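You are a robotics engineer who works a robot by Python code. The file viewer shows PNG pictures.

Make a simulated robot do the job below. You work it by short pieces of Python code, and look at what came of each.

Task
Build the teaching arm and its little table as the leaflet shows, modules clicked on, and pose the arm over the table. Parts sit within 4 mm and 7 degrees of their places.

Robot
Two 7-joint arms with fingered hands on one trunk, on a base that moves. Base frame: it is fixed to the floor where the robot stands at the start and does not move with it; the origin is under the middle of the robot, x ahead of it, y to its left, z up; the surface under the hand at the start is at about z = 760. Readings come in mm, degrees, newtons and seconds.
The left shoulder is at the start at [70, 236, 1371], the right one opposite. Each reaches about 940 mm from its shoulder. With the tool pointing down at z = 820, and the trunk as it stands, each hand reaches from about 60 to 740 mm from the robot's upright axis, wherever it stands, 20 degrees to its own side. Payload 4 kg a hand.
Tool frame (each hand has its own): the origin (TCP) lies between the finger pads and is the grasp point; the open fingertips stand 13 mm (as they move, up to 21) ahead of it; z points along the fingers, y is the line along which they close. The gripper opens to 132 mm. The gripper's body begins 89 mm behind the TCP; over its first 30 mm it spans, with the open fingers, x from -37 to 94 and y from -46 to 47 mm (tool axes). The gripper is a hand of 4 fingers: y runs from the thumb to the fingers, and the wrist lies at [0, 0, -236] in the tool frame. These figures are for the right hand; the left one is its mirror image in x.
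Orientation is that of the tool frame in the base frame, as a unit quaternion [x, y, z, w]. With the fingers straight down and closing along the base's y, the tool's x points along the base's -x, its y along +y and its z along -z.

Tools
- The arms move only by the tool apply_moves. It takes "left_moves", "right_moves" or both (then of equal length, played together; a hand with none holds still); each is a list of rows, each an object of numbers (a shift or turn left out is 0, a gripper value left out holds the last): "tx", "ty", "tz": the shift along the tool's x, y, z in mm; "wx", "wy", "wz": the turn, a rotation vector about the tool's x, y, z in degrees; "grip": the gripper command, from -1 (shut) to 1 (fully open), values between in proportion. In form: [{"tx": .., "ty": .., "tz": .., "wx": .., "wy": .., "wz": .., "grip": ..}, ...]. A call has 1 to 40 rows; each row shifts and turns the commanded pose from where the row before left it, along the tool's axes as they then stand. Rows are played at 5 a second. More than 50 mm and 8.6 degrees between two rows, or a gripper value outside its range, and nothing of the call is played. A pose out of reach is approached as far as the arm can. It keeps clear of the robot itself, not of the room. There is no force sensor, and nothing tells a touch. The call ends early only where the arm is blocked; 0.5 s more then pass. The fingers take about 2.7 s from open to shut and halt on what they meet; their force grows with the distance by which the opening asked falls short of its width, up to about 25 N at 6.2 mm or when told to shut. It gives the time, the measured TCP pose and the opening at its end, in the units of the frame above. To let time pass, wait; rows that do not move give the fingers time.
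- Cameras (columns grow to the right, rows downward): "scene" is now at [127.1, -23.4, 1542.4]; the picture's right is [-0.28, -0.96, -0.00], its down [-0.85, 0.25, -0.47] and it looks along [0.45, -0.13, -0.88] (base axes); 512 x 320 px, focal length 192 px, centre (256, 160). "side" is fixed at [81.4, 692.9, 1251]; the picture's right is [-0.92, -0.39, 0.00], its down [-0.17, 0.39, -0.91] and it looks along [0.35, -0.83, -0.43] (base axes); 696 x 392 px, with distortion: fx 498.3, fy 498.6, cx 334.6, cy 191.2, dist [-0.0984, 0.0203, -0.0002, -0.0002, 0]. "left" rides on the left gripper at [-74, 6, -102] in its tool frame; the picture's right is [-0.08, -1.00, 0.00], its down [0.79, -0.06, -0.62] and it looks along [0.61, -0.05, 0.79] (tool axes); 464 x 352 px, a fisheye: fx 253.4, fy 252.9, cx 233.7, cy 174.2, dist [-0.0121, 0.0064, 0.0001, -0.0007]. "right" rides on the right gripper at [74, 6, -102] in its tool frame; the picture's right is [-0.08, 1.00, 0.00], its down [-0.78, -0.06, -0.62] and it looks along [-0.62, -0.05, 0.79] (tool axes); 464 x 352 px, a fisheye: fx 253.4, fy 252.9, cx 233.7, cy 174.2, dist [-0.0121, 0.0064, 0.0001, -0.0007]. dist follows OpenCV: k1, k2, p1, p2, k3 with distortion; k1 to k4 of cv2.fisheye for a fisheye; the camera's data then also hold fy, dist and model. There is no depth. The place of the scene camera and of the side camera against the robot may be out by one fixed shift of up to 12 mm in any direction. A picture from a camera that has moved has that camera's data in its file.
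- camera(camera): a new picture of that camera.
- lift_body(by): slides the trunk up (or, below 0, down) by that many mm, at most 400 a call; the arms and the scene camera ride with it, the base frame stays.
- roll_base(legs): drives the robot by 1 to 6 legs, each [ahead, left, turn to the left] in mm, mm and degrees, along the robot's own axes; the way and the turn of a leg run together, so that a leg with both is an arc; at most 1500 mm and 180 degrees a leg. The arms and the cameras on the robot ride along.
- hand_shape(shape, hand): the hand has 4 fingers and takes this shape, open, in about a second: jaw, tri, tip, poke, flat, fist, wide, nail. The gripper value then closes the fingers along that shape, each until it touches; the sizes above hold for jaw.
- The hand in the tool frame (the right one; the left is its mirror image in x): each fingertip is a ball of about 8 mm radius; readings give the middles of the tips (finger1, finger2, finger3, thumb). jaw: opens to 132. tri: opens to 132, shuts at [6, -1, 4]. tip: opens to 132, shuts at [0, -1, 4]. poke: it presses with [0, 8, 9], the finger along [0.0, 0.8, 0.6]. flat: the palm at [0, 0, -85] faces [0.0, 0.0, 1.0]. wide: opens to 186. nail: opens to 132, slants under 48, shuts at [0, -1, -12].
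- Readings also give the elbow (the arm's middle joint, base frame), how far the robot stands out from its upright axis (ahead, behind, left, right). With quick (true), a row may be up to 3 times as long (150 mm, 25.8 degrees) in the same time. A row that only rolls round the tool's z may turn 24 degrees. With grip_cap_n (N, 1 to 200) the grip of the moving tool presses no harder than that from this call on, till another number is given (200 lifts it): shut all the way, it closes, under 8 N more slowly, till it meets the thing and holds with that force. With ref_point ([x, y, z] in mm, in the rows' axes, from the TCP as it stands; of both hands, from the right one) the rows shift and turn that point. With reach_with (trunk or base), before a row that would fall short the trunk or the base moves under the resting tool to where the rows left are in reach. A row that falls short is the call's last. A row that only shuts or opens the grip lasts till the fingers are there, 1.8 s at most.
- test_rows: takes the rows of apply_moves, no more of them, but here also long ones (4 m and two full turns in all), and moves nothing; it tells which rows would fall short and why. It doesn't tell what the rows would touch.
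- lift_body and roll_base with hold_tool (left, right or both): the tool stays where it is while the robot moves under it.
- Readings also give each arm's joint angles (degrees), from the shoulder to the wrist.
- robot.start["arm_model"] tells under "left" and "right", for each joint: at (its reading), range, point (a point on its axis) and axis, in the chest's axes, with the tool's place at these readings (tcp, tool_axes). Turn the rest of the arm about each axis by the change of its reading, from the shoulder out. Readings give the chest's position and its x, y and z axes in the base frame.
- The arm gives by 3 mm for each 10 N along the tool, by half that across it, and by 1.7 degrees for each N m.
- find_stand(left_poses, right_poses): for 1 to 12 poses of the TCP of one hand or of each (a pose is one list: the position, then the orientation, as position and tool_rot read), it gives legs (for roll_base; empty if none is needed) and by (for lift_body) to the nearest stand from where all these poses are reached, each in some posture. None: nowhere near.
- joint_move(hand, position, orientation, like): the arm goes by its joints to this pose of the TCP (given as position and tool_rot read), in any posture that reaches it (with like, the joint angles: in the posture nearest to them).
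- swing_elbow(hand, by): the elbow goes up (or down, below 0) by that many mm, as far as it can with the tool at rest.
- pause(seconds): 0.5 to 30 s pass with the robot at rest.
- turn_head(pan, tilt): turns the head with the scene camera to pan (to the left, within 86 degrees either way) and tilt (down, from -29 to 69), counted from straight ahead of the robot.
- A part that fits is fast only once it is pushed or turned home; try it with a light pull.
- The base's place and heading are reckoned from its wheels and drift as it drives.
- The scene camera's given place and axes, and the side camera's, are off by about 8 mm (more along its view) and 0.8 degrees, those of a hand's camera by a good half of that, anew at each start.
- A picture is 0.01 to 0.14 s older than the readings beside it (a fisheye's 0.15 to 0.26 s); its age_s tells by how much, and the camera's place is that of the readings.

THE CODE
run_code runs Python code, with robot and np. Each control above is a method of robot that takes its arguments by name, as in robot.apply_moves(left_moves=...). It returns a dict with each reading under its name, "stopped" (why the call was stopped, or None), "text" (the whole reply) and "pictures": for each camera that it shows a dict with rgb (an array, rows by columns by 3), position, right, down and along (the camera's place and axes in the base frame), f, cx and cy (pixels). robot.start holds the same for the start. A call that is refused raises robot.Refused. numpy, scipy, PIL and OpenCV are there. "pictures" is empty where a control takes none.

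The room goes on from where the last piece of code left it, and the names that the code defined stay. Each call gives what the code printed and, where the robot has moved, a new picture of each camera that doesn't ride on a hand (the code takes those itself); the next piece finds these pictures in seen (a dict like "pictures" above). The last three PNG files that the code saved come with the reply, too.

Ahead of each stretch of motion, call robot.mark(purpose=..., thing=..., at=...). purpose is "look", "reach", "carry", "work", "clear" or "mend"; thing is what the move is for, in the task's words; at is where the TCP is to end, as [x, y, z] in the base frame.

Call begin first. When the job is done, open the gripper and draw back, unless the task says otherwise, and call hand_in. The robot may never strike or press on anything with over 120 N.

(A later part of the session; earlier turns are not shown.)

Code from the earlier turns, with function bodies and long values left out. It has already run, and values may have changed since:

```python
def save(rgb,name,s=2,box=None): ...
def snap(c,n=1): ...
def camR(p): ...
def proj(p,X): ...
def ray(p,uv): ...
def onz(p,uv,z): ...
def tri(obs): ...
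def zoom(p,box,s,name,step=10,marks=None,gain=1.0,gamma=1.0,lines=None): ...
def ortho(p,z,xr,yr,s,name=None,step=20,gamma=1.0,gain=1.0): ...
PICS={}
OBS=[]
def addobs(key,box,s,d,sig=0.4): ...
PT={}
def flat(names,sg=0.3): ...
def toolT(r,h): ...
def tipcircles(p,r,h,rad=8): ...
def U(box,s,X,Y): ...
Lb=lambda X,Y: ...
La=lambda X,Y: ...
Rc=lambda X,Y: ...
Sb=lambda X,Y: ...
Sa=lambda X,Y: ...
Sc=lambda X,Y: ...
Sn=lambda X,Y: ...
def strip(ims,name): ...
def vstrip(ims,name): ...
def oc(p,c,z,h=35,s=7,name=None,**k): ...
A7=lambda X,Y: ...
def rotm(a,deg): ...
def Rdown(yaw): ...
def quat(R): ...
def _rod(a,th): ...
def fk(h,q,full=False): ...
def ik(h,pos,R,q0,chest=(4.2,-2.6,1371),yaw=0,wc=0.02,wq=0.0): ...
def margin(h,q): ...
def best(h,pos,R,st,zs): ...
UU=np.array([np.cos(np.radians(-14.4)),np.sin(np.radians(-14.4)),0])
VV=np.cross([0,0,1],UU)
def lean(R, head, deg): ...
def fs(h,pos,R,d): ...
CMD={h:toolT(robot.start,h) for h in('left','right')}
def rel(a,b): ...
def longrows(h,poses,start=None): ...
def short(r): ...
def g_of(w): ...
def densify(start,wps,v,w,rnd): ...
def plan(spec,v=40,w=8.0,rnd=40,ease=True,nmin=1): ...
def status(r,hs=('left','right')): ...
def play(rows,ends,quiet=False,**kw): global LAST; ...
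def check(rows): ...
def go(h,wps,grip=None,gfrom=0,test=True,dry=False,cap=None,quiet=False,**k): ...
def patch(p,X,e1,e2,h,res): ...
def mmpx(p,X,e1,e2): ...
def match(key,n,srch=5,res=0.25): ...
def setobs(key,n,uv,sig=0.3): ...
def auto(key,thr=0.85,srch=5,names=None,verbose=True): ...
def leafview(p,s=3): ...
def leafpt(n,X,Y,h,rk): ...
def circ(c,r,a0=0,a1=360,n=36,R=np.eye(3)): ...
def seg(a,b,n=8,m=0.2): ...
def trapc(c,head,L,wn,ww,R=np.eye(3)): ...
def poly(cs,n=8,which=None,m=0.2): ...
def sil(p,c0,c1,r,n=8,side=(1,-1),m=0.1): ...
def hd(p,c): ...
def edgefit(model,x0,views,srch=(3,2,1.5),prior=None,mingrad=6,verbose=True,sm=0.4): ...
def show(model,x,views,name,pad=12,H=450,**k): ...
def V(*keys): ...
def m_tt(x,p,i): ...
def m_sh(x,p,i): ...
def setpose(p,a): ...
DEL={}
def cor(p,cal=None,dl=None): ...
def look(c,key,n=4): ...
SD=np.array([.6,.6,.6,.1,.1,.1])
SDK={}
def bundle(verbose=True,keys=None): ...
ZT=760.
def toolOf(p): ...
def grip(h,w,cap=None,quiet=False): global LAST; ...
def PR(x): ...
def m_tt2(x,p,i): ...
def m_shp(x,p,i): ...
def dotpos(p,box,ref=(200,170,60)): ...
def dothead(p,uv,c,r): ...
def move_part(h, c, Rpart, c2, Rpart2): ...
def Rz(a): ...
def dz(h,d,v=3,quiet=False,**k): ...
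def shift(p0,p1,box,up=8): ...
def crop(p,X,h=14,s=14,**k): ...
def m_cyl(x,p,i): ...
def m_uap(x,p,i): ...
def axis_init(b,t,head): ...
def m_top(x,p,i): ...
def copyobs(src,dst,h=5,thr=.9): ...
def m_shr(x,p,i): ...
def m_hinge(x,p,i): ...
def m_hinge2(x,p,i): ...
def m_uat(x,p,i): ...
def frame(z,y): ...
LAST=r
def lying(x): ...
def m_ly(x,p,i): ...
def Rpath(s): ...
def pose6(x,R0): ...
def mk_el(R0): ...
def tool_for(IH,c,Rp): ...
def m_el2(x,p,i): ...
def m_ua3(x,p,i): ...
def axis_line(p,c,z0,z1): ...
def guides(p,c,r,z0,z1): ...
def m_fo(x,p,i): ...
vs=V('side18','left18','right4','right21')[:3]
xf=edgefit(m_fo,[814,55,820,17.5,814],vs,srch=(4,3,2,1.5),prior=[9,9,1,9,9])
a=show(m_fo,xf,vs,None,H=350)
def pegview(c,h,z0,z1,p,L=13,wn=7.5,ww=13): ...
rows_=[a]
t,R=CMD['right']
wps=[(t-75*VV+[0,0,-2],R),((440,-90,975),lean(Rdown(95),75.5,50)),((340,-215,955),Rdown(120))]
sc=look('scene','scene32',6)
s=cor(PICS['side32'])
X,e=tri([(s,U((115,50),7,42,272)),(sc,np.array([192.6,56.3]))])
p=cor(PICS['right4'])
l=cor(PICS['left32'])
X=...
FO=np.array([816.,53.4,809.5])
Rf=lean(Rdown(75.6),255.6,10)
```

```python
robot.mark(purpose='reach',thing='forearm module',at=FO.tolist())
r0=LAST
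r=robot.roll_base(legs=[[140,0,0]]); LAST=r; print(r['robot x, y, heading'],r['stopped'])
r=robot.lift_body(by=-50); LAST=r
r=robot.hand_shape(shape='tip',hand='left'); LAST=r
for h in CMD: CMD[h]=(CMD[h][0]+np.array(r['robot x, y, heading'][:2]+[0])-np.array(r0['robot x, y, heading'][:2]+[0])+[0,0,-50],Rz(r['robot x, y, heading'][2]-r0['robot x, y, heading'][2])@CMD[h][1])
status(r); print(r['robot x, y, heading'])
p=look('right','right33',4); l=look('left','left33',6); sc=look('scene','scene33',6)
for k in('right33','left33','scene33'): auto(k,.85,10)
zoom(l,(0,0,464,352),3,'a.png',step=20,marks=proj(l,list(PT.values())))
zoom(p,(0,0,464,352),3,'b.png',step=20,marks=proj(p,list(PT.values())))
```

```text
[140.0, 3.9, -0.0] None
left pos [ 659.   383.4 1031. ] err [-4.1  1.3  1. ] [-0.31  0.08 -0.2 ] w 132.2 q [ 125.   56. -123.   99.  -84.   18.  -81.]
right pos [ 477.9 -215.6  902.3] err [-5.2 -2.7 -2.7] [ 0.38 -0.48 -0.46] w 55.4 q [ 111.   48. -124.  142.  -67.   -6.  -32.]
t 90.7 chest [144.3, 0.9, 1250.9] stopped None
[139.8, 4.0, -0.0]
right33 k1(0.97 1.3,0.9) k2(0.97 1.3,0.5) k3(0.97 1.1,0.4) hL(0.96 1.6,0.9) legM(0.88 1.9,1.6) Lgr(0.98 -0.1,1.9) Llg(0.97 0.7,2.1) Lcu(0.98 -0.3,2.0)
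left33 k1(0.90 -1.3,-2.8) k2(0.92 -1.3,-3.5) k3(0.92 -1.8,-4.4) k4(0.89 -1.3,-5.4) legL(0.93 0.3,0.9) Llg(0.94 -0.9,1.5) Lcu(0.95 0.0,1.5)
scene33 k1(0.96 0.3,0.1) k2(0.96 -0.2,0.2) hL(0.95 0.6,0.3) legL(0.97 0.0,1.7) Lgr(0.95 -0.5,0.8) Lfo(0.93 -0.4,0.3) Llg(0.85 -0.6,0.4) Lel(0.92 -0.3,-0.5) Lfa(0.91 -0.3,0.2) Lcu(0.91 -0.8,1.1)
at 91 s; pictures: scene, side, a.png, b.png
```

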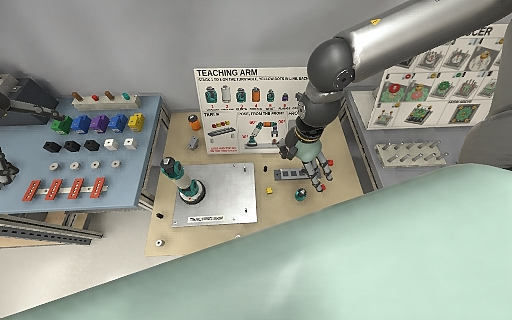

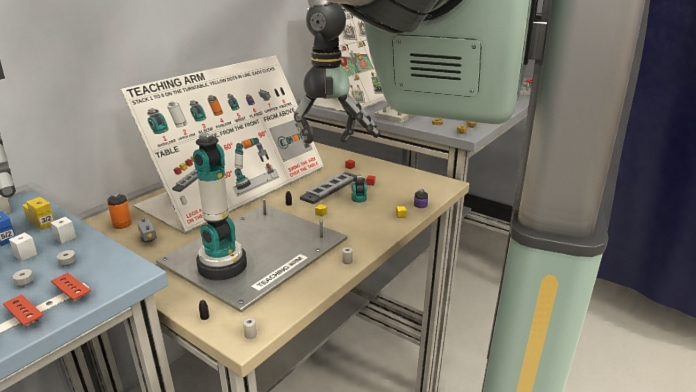

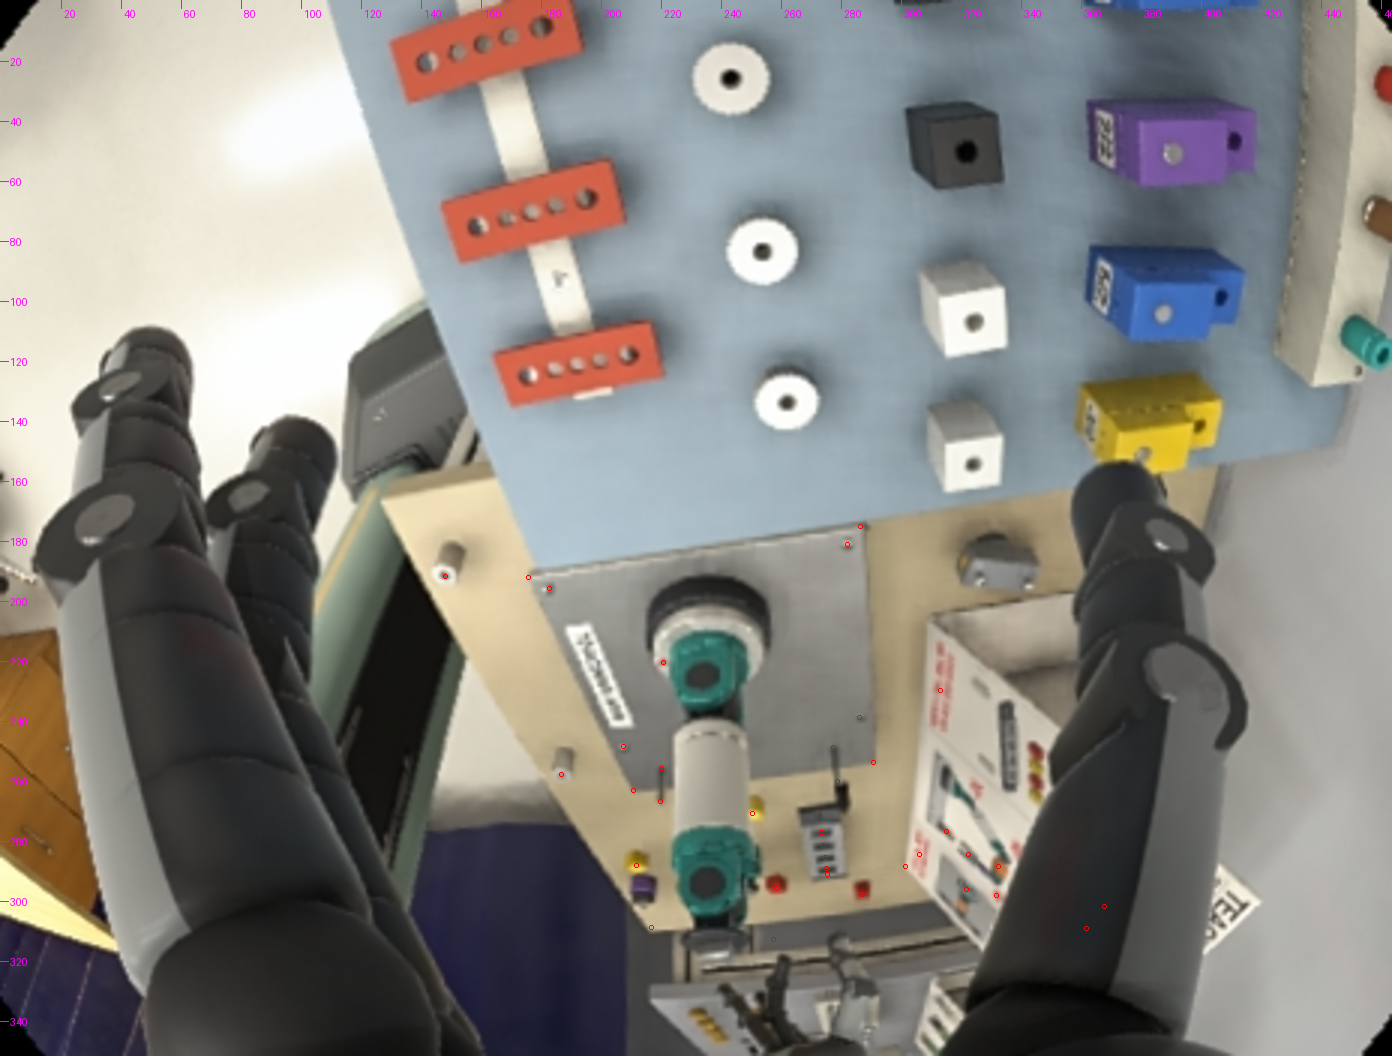

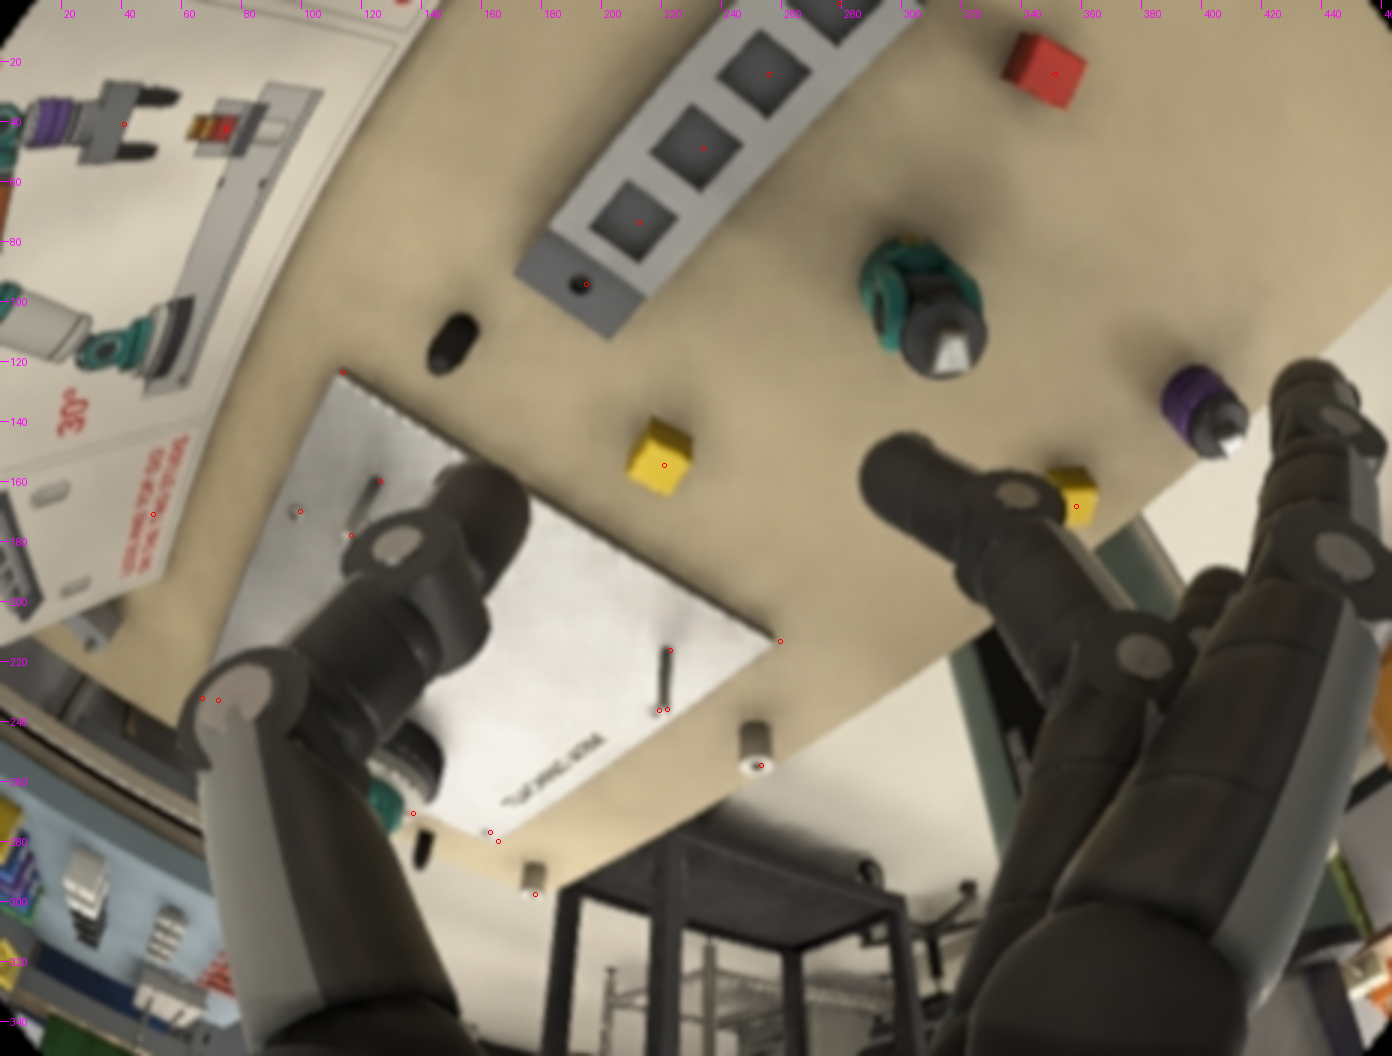

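```python
CMD['left']=(np.array([660.3,380,1030]),Rdown(60)); CMD['right']=(np.array([480.3,-215,905]),Rdown(120))
SD2=np.array([1.,1.,1.,.15,.15,.15])
class DD(dict):
    def get(self,k,d=None):
        if k in self: return self[k]
        import re
        return SD2 if int(re.sub(r'\D','',k))>=33 else SD
SDK=DD(SDK)
OBS[:]=[o for o in OBS if not(o[0]=='left33' and o[1][0]=='k')]
hv=FO-Rf[:,2]*75
r=go('left',[((790,150,975),Rf),(FO-Rf[:,2]*115,Rf),(hv,Rf)],grip=58,v=35,rnd=30); print(r['left_fingertips'])
l=look('left','left34',6); s=look('side','side34',6); auto('left34',.85,6)
zoom(l,(0,0,464,352),3,'a.png',step=20,marks=proj(l,list(PT.values())),lines=[proj(l,a) for a,b in m_fo(xf,l,0)])
```

```text
left pos [816.   69.8 884.5] err [-3.24  3.79  1.14] [-0.12  0.21 -0.22] w 57.5 q [  95.    4. -121.   45.  -64.   33.  -57.]
t 94.3 chest [144.9, -1.0, 1249.5] stopped None
[[-23.3, 101.0, -12.0], [-0.1, 37.1, 4.9], [22.5, 103.4, -11.9], [0.8, -38.9, 4.1]]
left34
at 94 s; pictures: scene, side, a.png
```

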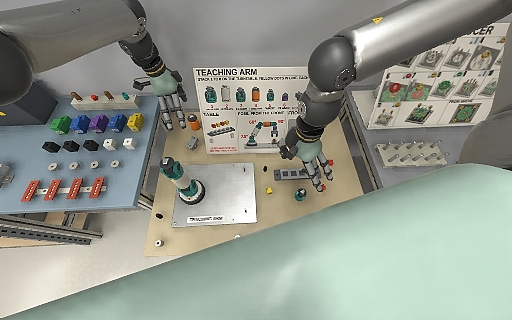

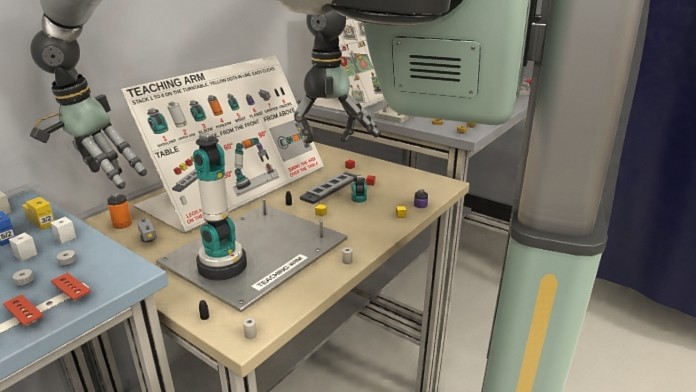

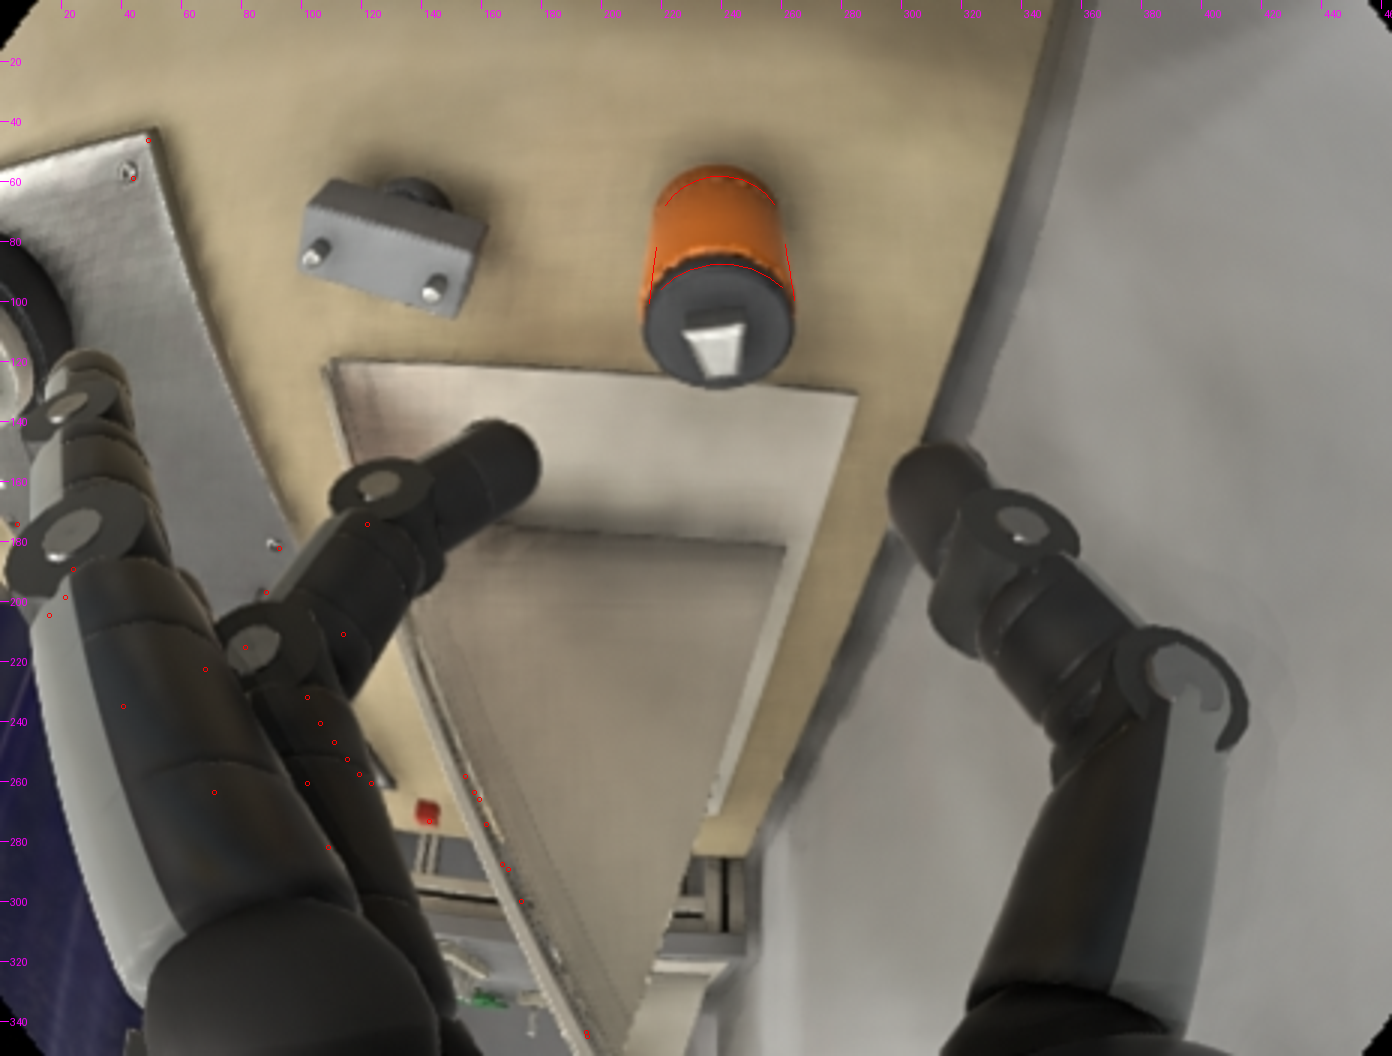

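```python
addobs('left34',(0,0),3,dict(sBL=(128,173),pBL=(152,134),sBR=(274,545),r2=(428,819),gpA=(313,258),gpB=(433,292),lft=(858,396)),0.6)
addobs('side0',(90,180),12,dict(gpA=(690,553),gpB=(636,455),lft=(522,305)),0.4)
addobs('right4',(0,0),3,dict(gpA=(797,757),gpB=(768,797),lft=(680,868)),0.6)
addobs('left33',(0,0),3,dict(gpA=(980,582),gpB=(1028,587),sBL=(847,544),sFL=(548,588),pBL=(864,524),pFL=(529,573)),0.6)
bundle(); print(PT['gpA'],PT['gpB'],DEL['left34'])
def m_fo2(x,p,i):
    cx,cy,h,zp,L,wn,ww,zd,rd,r=x; a=hd(p,(cx,cy,0))
    if p['name']=='side': return sil(p,(cx,cy,ZT+12),(cx,cy,808),r,8)+[circ((cx,cy,ZT+.5),r,a-60,a+60,10),circ((cx,cy,zd),rd,a+90,a+130,6),circ((cx,cy,zd),rd,a-130,a-90,6)]
    return [circ((cx,cy,ZT+.5),r,a-60,a+60,12),circ((cx,cy,zd),rd,a+110,a+250,20)]+sil(p,(cx,cy,ZT+12),(cx,cy,808),r,8)+poly(trapc((cx,cy,zp),h,L,wn,ww))
vs=V('left34','side32')
xf=edgefit(m_fo2,[816,53.4,258,827,12,6.5,12,819,17,18.4],vs,srch=(4,3,2,1.5),prior=[9,9,30,9,9,9,9,9,9,9]); show(m_fo2,xf,vs,'a.png',H=600)
t,R=toolOf(vs[0]); e=t-CMD['left'][0]; print(t,e)
```

```text
scene [ 3.87  7.28 12.68  0.08  1.15  1.1 ] +- [3.28 4.21 1.3  0.3  0.24 0.12]
side [ 6.73  1.96  1.11 -0.43  0.11  0.54] +- [1.39 1.6  1.24 0.08 0.08 0.08]
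left [-1.78 -0.16  5.89 -0.45  0.03  0.4 ] +- [0.63 0.53 0.7  0.07 0.07 0.07]
right [ 2.24 -3.5   2.97 -0.36 -0.22  0.42] +- [0.32 0.41 0.53 0.06 0.06 0.05]
right8 17 med 0.55 max 2.20 [ 0.92  0.84 -1.32 -0.2   0.04 -0.05]
{'stF': [413.3, -43.1, 802.3], 'stB': [556.4, -81.2, 802.2], 'tri': [501.7, 117.8, 802.7], 'y1': [457.1, -140.5, 776.4]} [0.37 0.37 0.74]
[709.73  88.33 796.76] [739.34  67.57 795.83] [ 0.28  1.2   0.63 -0.08  0.07  0.  ]
[815.31  54.81 267.11 828.54  13.28   6.34  12.45 819.59  17.93  18.55] med res px 0.11 n 117
[815.94  68.94 885.17] [-3.3   2.93  1.81]
at 94 s; pictures: a.png
```

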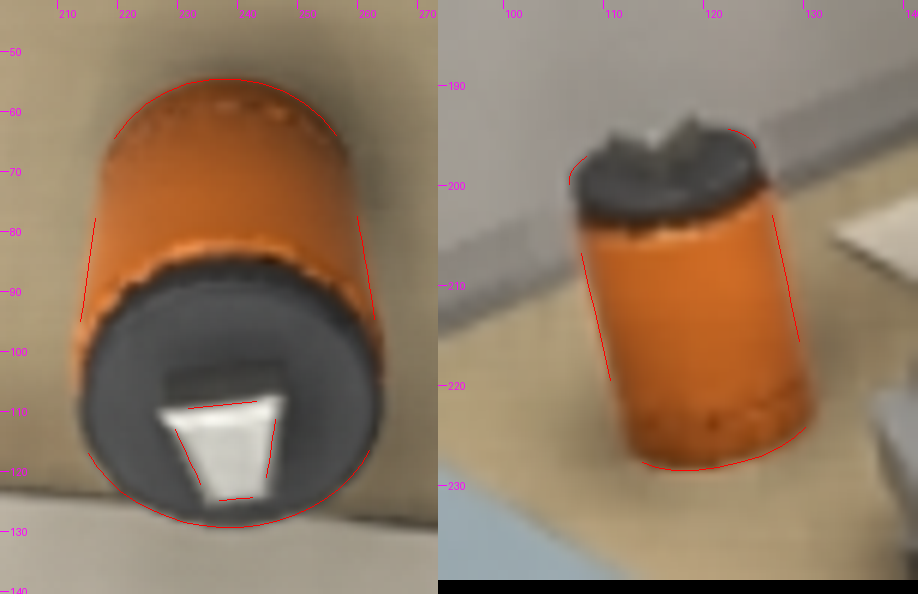

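```python
CMD['left']=(CMD['left'][0]+e*[1,1,.8],CMD['left'][1])
pin=np.array([815.3,54.8,804]); tg=pin-4.4*Rf[:,2]
robot.mark(purpose='reach',thing='forearm module',at=tg.tolist())
r=go('left',[(tg,Rf)],v=22,grip=54); print(r['left_fingertips'])
l=look('left','left35',6)
x2=edgefit(m_fo2,xf,[l],srch=(5,3,2),prior=[9,9,9,.1,.1,.1,.1,.1,.1,.1])
t,R=toolOf(l); print(R.T@(np.array([x2[0],x2[1],804])-t))
zoom(l,(0,40,400,280),4,'a.png',step=20,lines=[proj(l,a) for a,b in m_fo2(x2,l,0)]+tipcircles(l,r,'left'))
```

```text
left pos [816.1  53.1 808.4] err [ 0.61 -2.44  0.07] [-0.21  0.14 -0.21] w 53.6 q [  86.   -3. -126.   34.  -58.   36.  -57.]
t 96.6 chest [144.9, -1.3, 1249.5] stopped None
[[-23.3, 101.0, -12.0], [0.2, 34.6, 5.0], [22.8, 102.9, -13.2], [0.1, -37.4, 4.0]]
[815.97  53.92 268.82 828.55  13.28   6.35  12.46 819.58  17.92  18.56] med res px 0.17 n 77
[-1.59 -0.14  4.34]
at 97 s; pictures: scene, side, a.png
```

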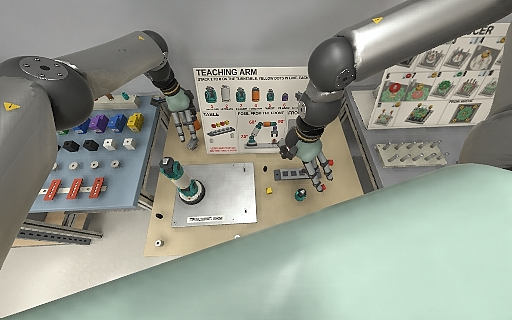

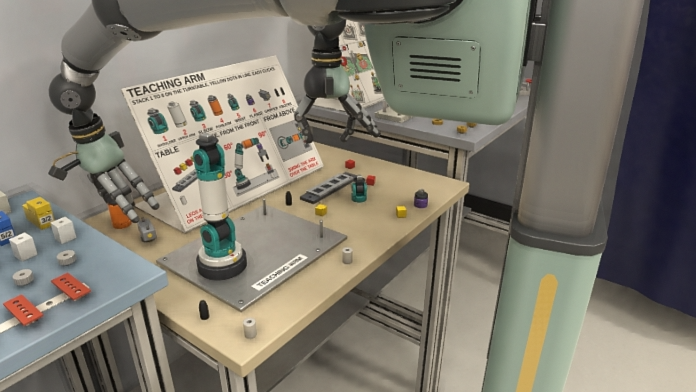

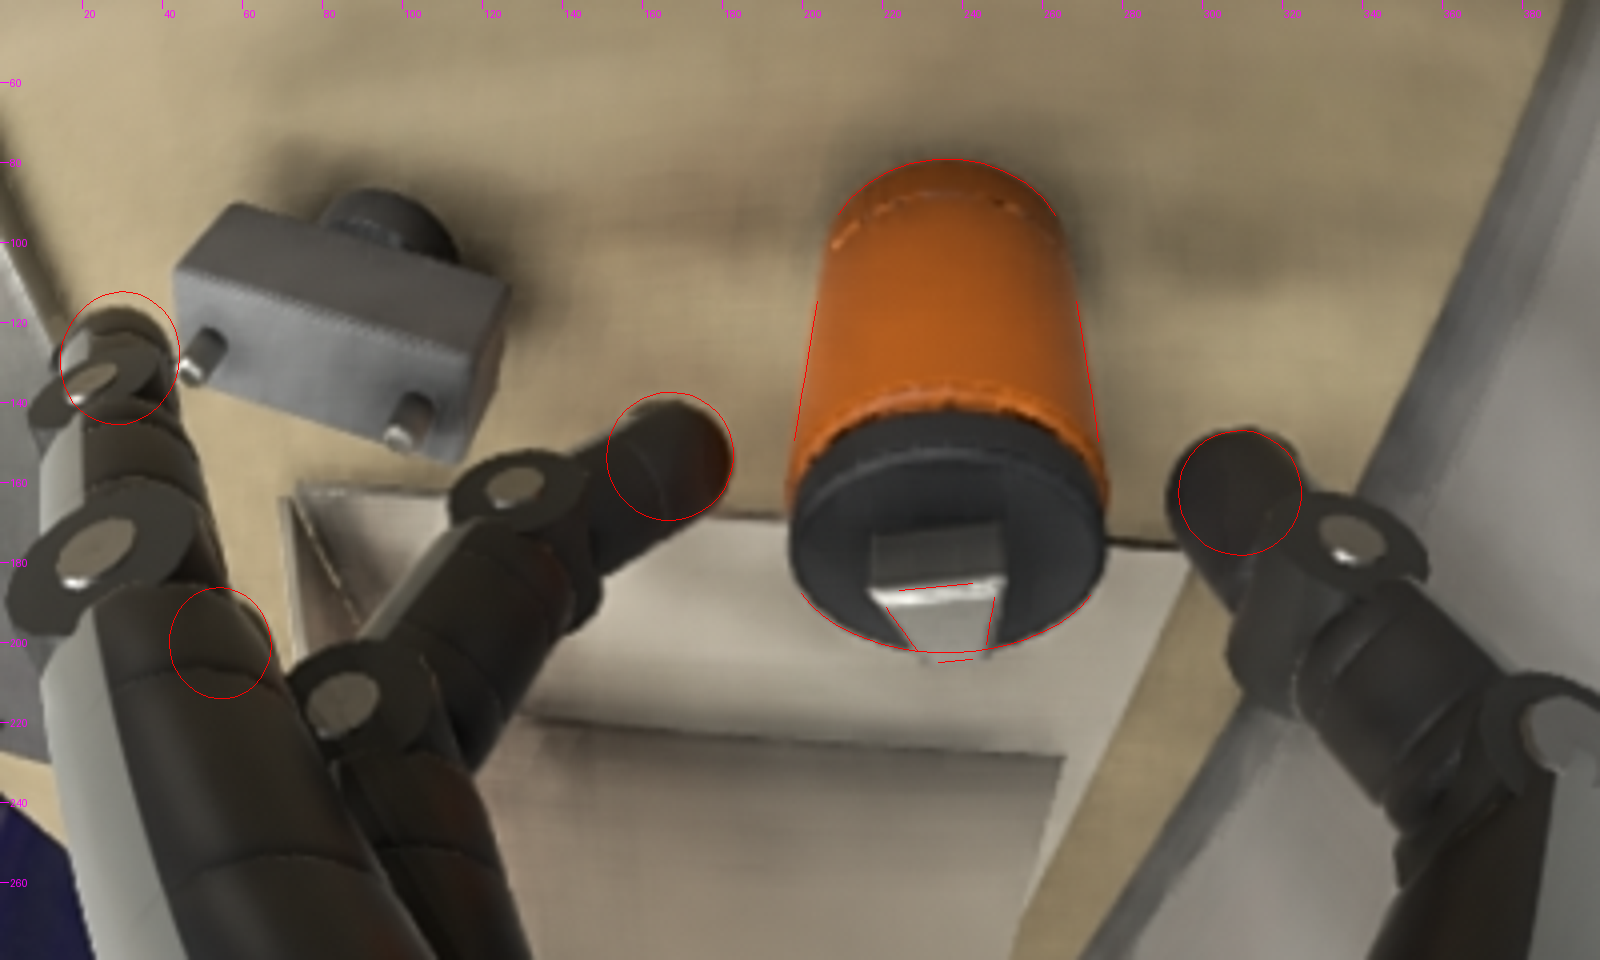

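```python
t,R=CMD['left']
r=go('left',[(t+1.3*VV,R)],grip=46,quiet=True)
r=grip('left',29,cap=16)
l=look('left','left36',4)
robot.mark(purpose='carry',thing='forearm module',at=[530.7,110.2,1046])
t,R=CMD['left']
r=go('left',[(t+[0,0,45]+6*VV,R)],v=15); print(r['left_fingertips'])
l=look('left','left37',6); s=look('side','side37',6)
strip([zoom(PICS[k],(150,60,330,230),5,None) for k in('left36','left37')],'a.png')
```

```text
left pos [816.1  55.9 807.4] err [ 0.29 -0.9  -0.93] [-0.21  0.14 -0.21] w 33.6 q [  86.   -3. -126.   34.  -58.   35.  -57.]
t 98.6 chest [144.9, -1.2, 1249.5] stopped None
[[-22.8, 92.5, -4.2], [0.5, 23.3, 3.7], [23.1, 90.5, -3.1], [-0.1, -24.7, 2.8]]
left pos [818.6  60.4 854. ] err [ 1.29 -2.21  0.67] [-0.23 -0.02 -0.2 ] w 32.5 q [  91.    1. -123.   40.  -62.   34.  -57.]
t 99.9 chest [144.8, -1.2, 1249.5] stopped None
[[-23.0, 84.6, 1.1], [0.5, 24.3, 5.3], [23.1, 84.1, 2.3], [-0.1, -24.7, 2.8]]
at 100 s; pictures: scene, side, a.png
```

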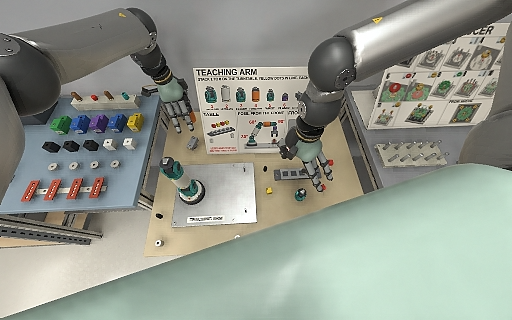

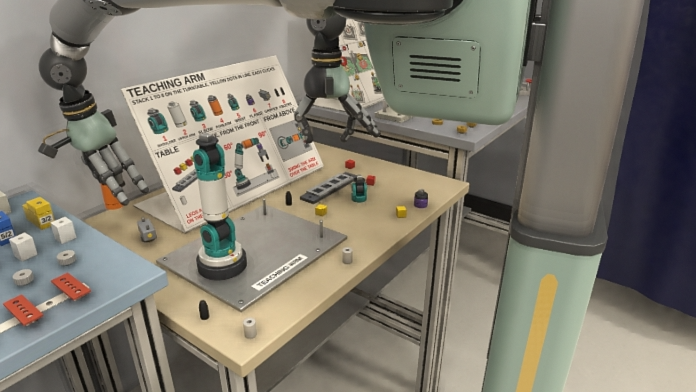

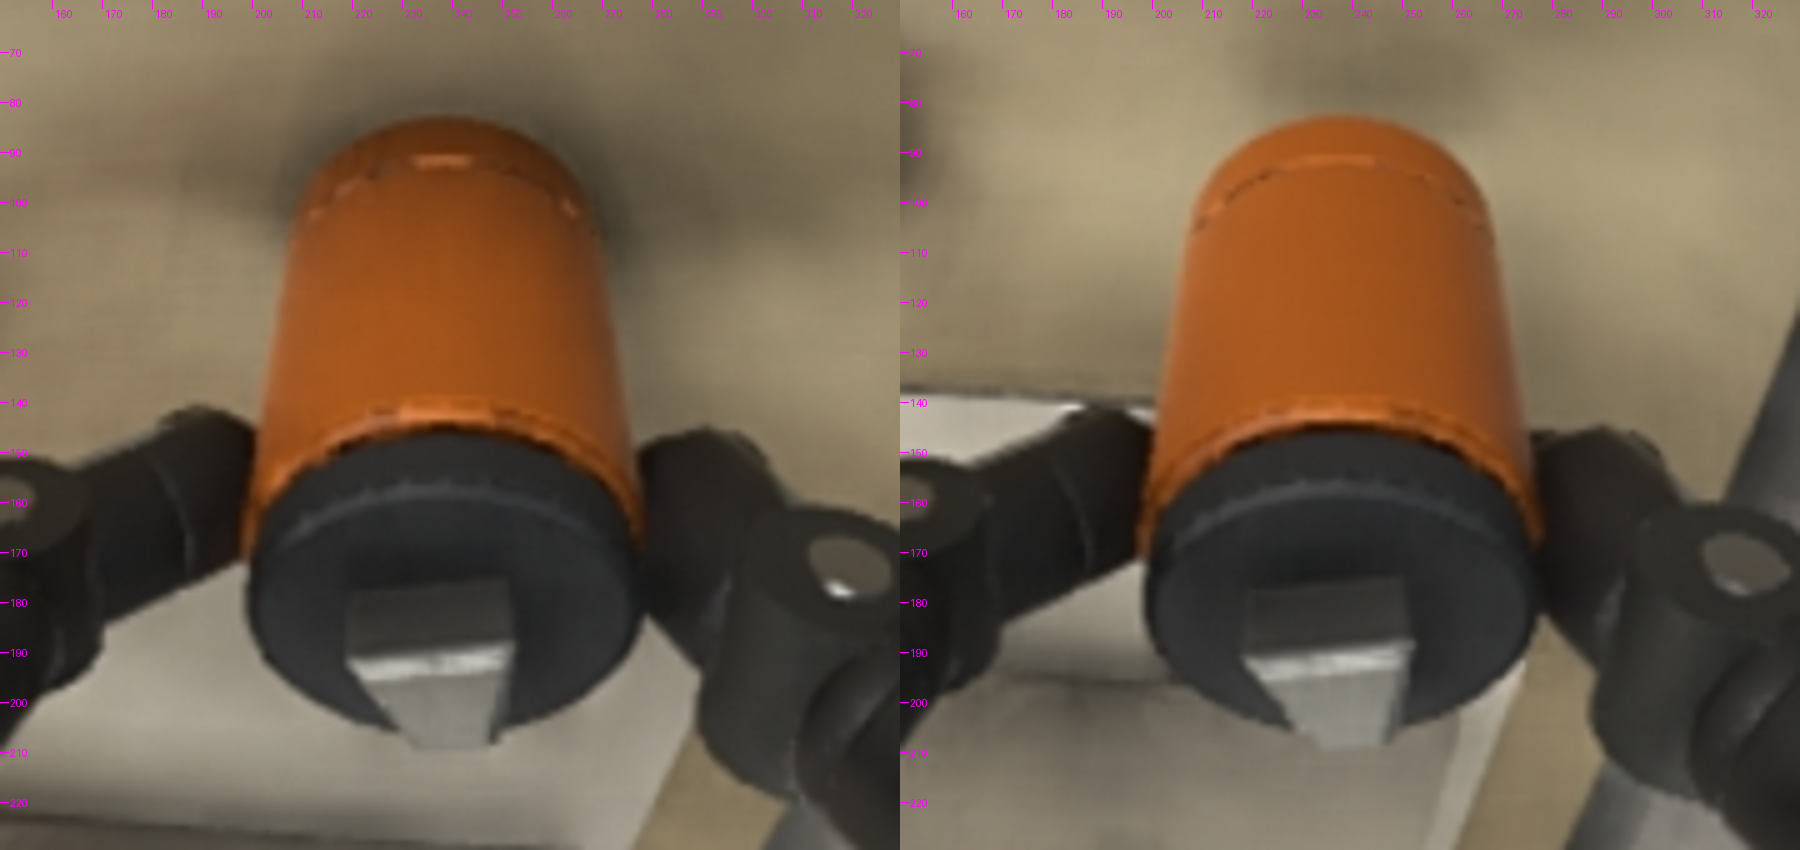

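```python
def mk_fo(R0):
    def m(x,p,i):
        c,R=pose6(x,R0); z=R[:,2]; d=R.T@(p['position']-c); a=np.degrees(np.arctan2(d[1],d[0])); r=18.55
        if p['name']=='side': return sil(p,c+z*2,c+z*32,r,10)+[circ(c+z*.4,r,a-70,a+70,14,R)]
        return [circ(c+z*.4,r,a-65,a+65,18,R),circ(c+z*59.6,17.9,a+100,a+140,8,R),circ(c+z*59.6,17.9,a-140,a-100,8,R)]+sil(p,c+z*4,c+z*36,r,10)+poly(trapc(c+z*68,0,14.2,6.9,13.4,R),which=[1,3],n=6,m=.25)+poly(trapc(c+z*60,0,15.5,8,15.5,R),which=[2],n=8)
    return m
m=mk_fo(Rz(267.5)); v=V('left35'); xa=edgefit(m,[816,53.9,760,0,0,0],v,prior=[9]*6); a=show(m,xa,v,None)
v=V('left37'); d=toolOf(v[0])[0]-toolOf(V('left35')[0])[0]
xb=edgefit(m,list(xa[:3]+d)+list(xa[3:]),v,srch=(5,3,2,1.5),prior=[9]*6); b=show(m,xb,v,None)
xc=xb-(xa-np.array([816,53.9,760,0,0,0]))
c,Rpt=pose6(xc,Rz(267.5)); t,R=toolOf(v[0]); IH=(R.T@(c-t),R.T@Rpt); print(xc,IH[0])
def m_elt(x,p,i):
    cx,cy,z,rd,h=x; a=hd(p,(cx,cy,0))
    return [circ((cx,cy,z-1.2),rd,a+65,a+125,8),circ((cx,cy,z-1.2),rd,a-125,a-65,8)]+poly(trapc((cx,cy,z+8.5),h,14.2,7.4,14.4))
v2=V('side32','left33','scene33')[:2]; xe=edgefit(m_elt,[530.7,110,995,17,165],v2,prior=[9,9,9,9,5]); strip([a,b,show(m_elt,xe,v2,None)],'a.png')
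hovp=tool_for(IH,(530.7,110,1014),Rz(165.1)); print(hovp[0])
t,R=CMD['left']
wps=[(t+[0,0,60]+25*VV,R),((715,150,1050),lean(Rdown(35),215,10)),(hovp[0]+[0,0,32],hovp[1]),hovp]
go('left',wps,dry=True,v=35,rnd=30); go('left',wps+[(hovp[0]-[0,0,27],hovp[1])],dry=True)
```

```text
[816.04  53.84 760.08  -0.52  -0.07  -1.13] med res px 0.16 n 67
[819.23  58.98 806.11  -0.15  -0.71  -0.15] med res px 0.15 n 65
[819.19  59.05 806.04   0.37  -0.65   0.98] [-7.53 -1.33 47.28]
[531.43 107.96 994.98  17.41 164.95] med res px 0.24 n 79
[ 532.37  110.12 1061.86]
17 every row is in reach
17 every row is in reach
at 100 s; pictures: scene, side, a.png
```

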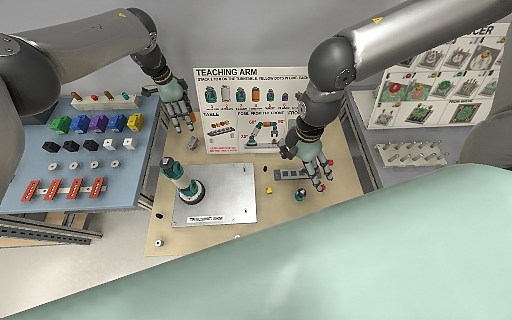

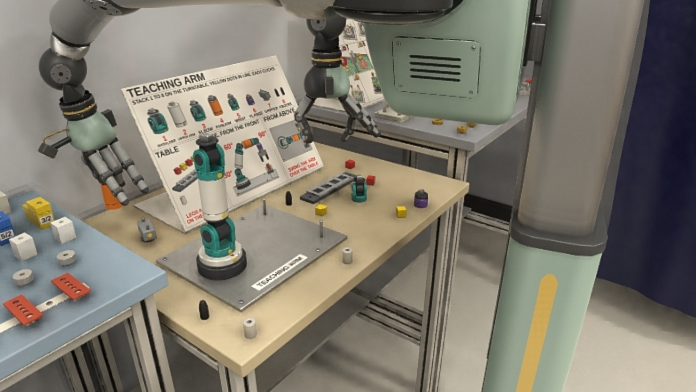

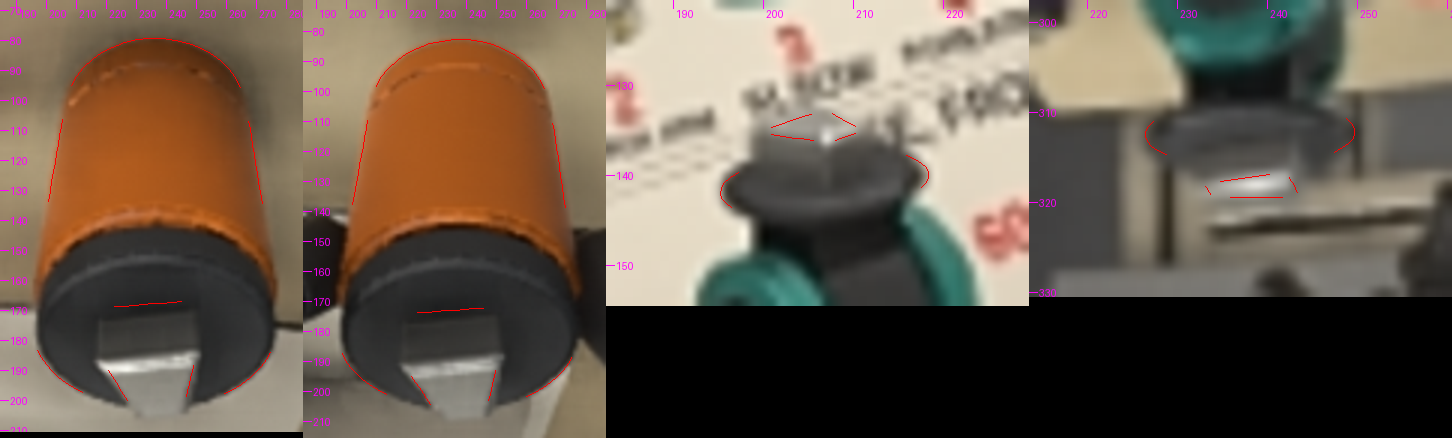

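```python
hovp=tool_for(IH,(531,109.5,1022),Rz(165.1))
wps=[(t+[0,0,60]+25*VV,R),((715,150,1050),lean(Rdown(35),215,10)),(hovp[0]+[25,5,25],hovp[1]),hovp]
r=go('left',wps,v=35,rnd=30); print(r['left_fingertips'])
l=look('left','left38',6); s=look('side','side38',8); sc=look('scene','scene38',6); auto('left38',.85,6); auto('scene38')
zoom(l,(0,0,464,352),3,'a.png',step=20,marks=proj(l,list(PT.values())))
strip([zoom(l,(180,40,300,220),5,None,gamma=.7),zoom(s,(170,75,240,165),10,None,lines=guides(s,(531,109.5),22,960,1090))],'b.png')
```

```text
left pos [ 533.8  109.9 1071.5] err [1.13 0.28 1.64] [-0.35 -0.    0.08] w 32.5 q [ 134.   22. -117.  121.  -67.   40. -115.]
t 103.8 chest [143.2, -0.1, 1251.2] stopped None
[[-23.3, 83.7, 2.1], [0.5, 24.3, 5.3], [23.1, 84.1, 2.3], [-0.1, -24.7, 2.8]]
left38 legM(0.95 1.3,0.4) legL(0.94 0.8,1.6)
scene38 k1(0.95 -0.2,0.0) k2(0.96 -0.5,0.3) hL(0.95 -0.2,0.5) legL(0.97 -0.2,1.4) Lgr(0.94 -0.5,0.2) Lfo(0.93 -0.5,-0.4) Llg(0.86 -0.5,0.1) Lel(0.91 -0.2,-0.9) Lfa(0.94 -0.2,-0.3) Lcu(0.90 -0.7,0.7)
at 104 s; pictures: scene, side, a.png, b.png
```

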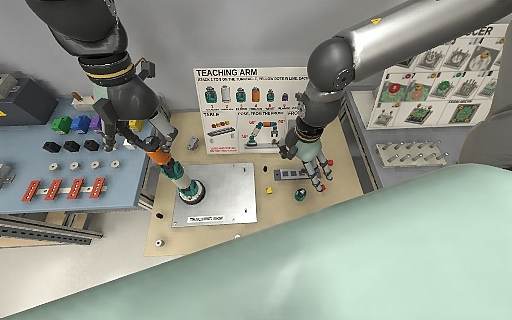

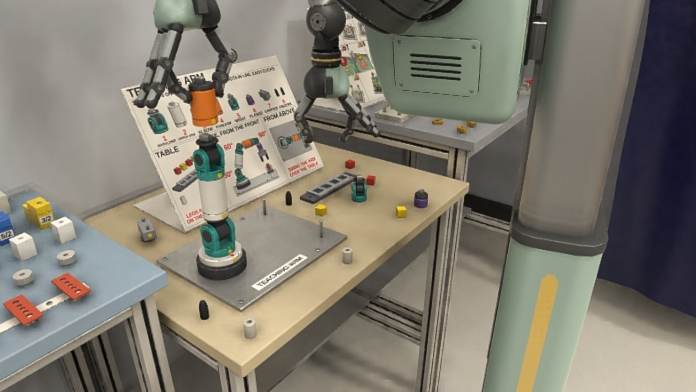

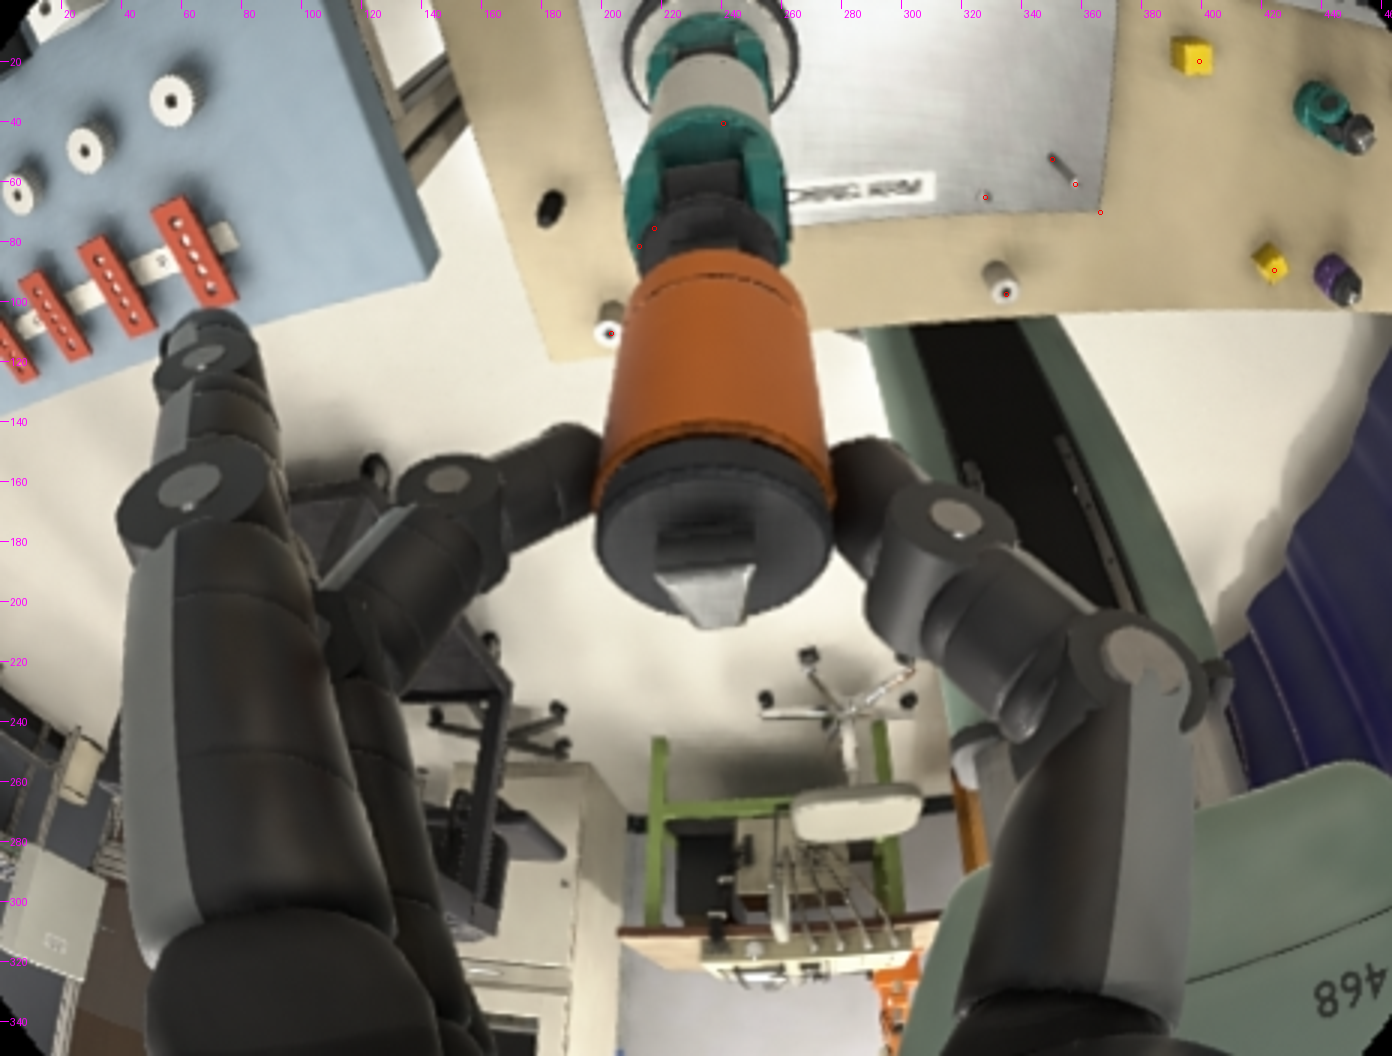

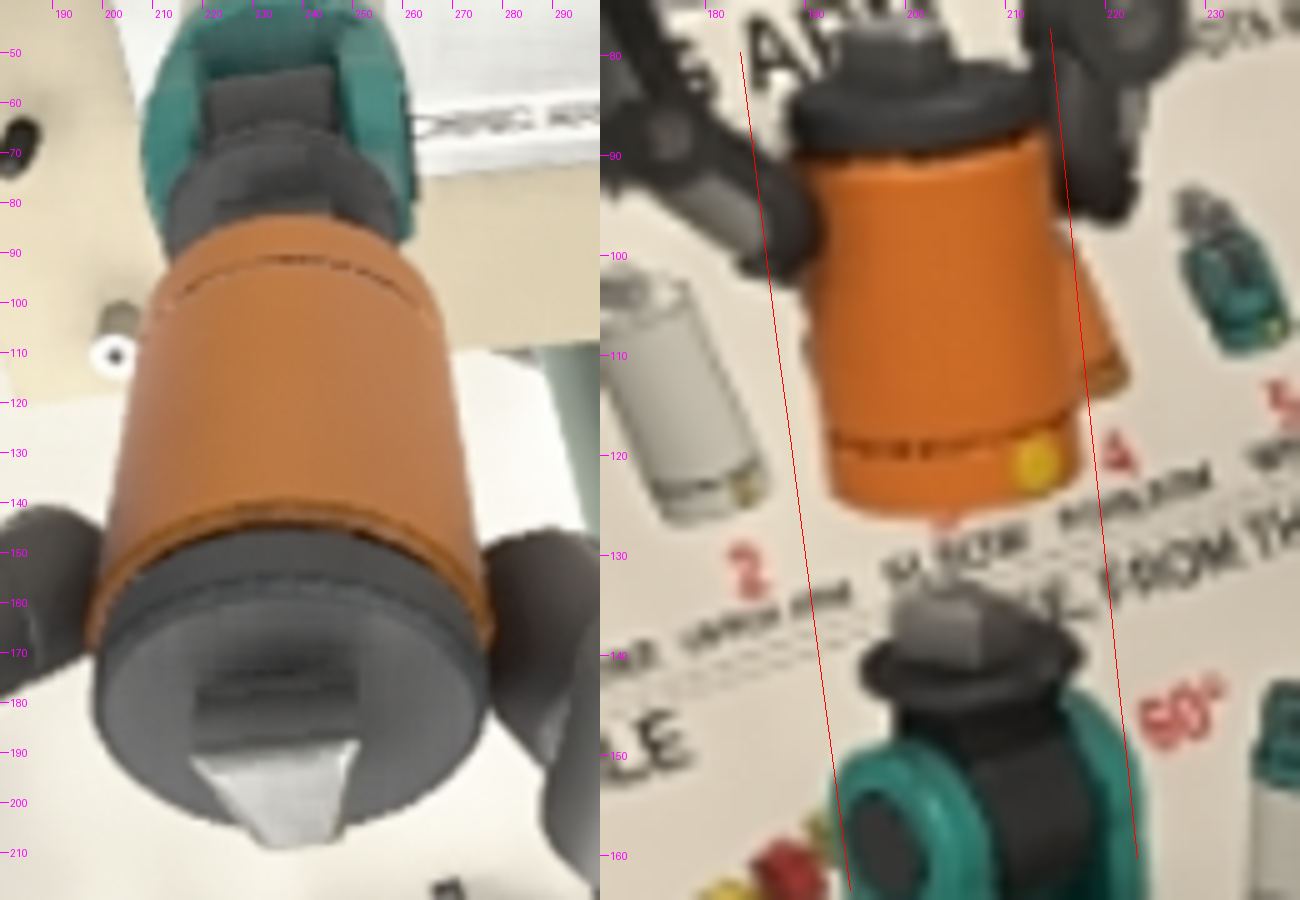

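```python
addobs('left38',(0,0),3,dict(stF=(1074,183),stFb=(1052,158),sFR=(984,197),pFR=(1100,211),y1=(1198,61),y2=(1273,269)),0.6); bundle(False)
vs=V('left38','side38'); m=mk_fo(Rz(165.1)); BIAS=xa-np.array([816,53.9,760,0,0,0])
xp=edgefit(m,[532,110,1023,0,0,0],vs,srch=(4,3,2,1.5),prior=[9]*6)
xp1=edgefit(m,xp,vs[:1],srch=(2,1.5),prior=[9]*6)
def m_elt2(x,p,i):
    cx,cy,z,rd=x; a=hd(p,(cx,cy,0))
    if p['name']=='side': return [circ((cx,cy,z-1.2),rd,a+65,a+125,8),circ((cx,cy,z-1.2),rd,a-125,a-65,8)]
    return [circ((cx,cy,z-1.2),rd,a+45,a+100,8),circ((cx,cy,z-1.2),rd,a-100,a-45,8)]
xe=edgefit(m_elt2,[531,109,995.2,17.2],vs,prior=[9,9,9,9])
d=xp[:3]-xe[:3]; print('du %.2f dv %.2f dz %.2f'%(d@UU,d@VV,d[2]), dothead(vs[1],dotpos(vs[1],(209,116,218,126)),xp,18.55))
vstrip([show(m,xp,vs,None),show(m_elt2,xe,vs,None,H=400,gamma=.7)],'a.png')
```

```text
[ 530.77  108.96 1023.16   -0.84    0.33    1.08] med res px 0.30 n 102
[ 531.02  108.97 1023.78   -0.46    1.01    1.61] med res px 0.22 n 72
[530.63 109.96 996.    17.84] med res px 0.20 n 26
du 0.38 dv -0.94 dz 27.16 (np.float64(169.76465231705325), np.float64(1028.7331444721788))
at 104 s; pictures: a.png
```

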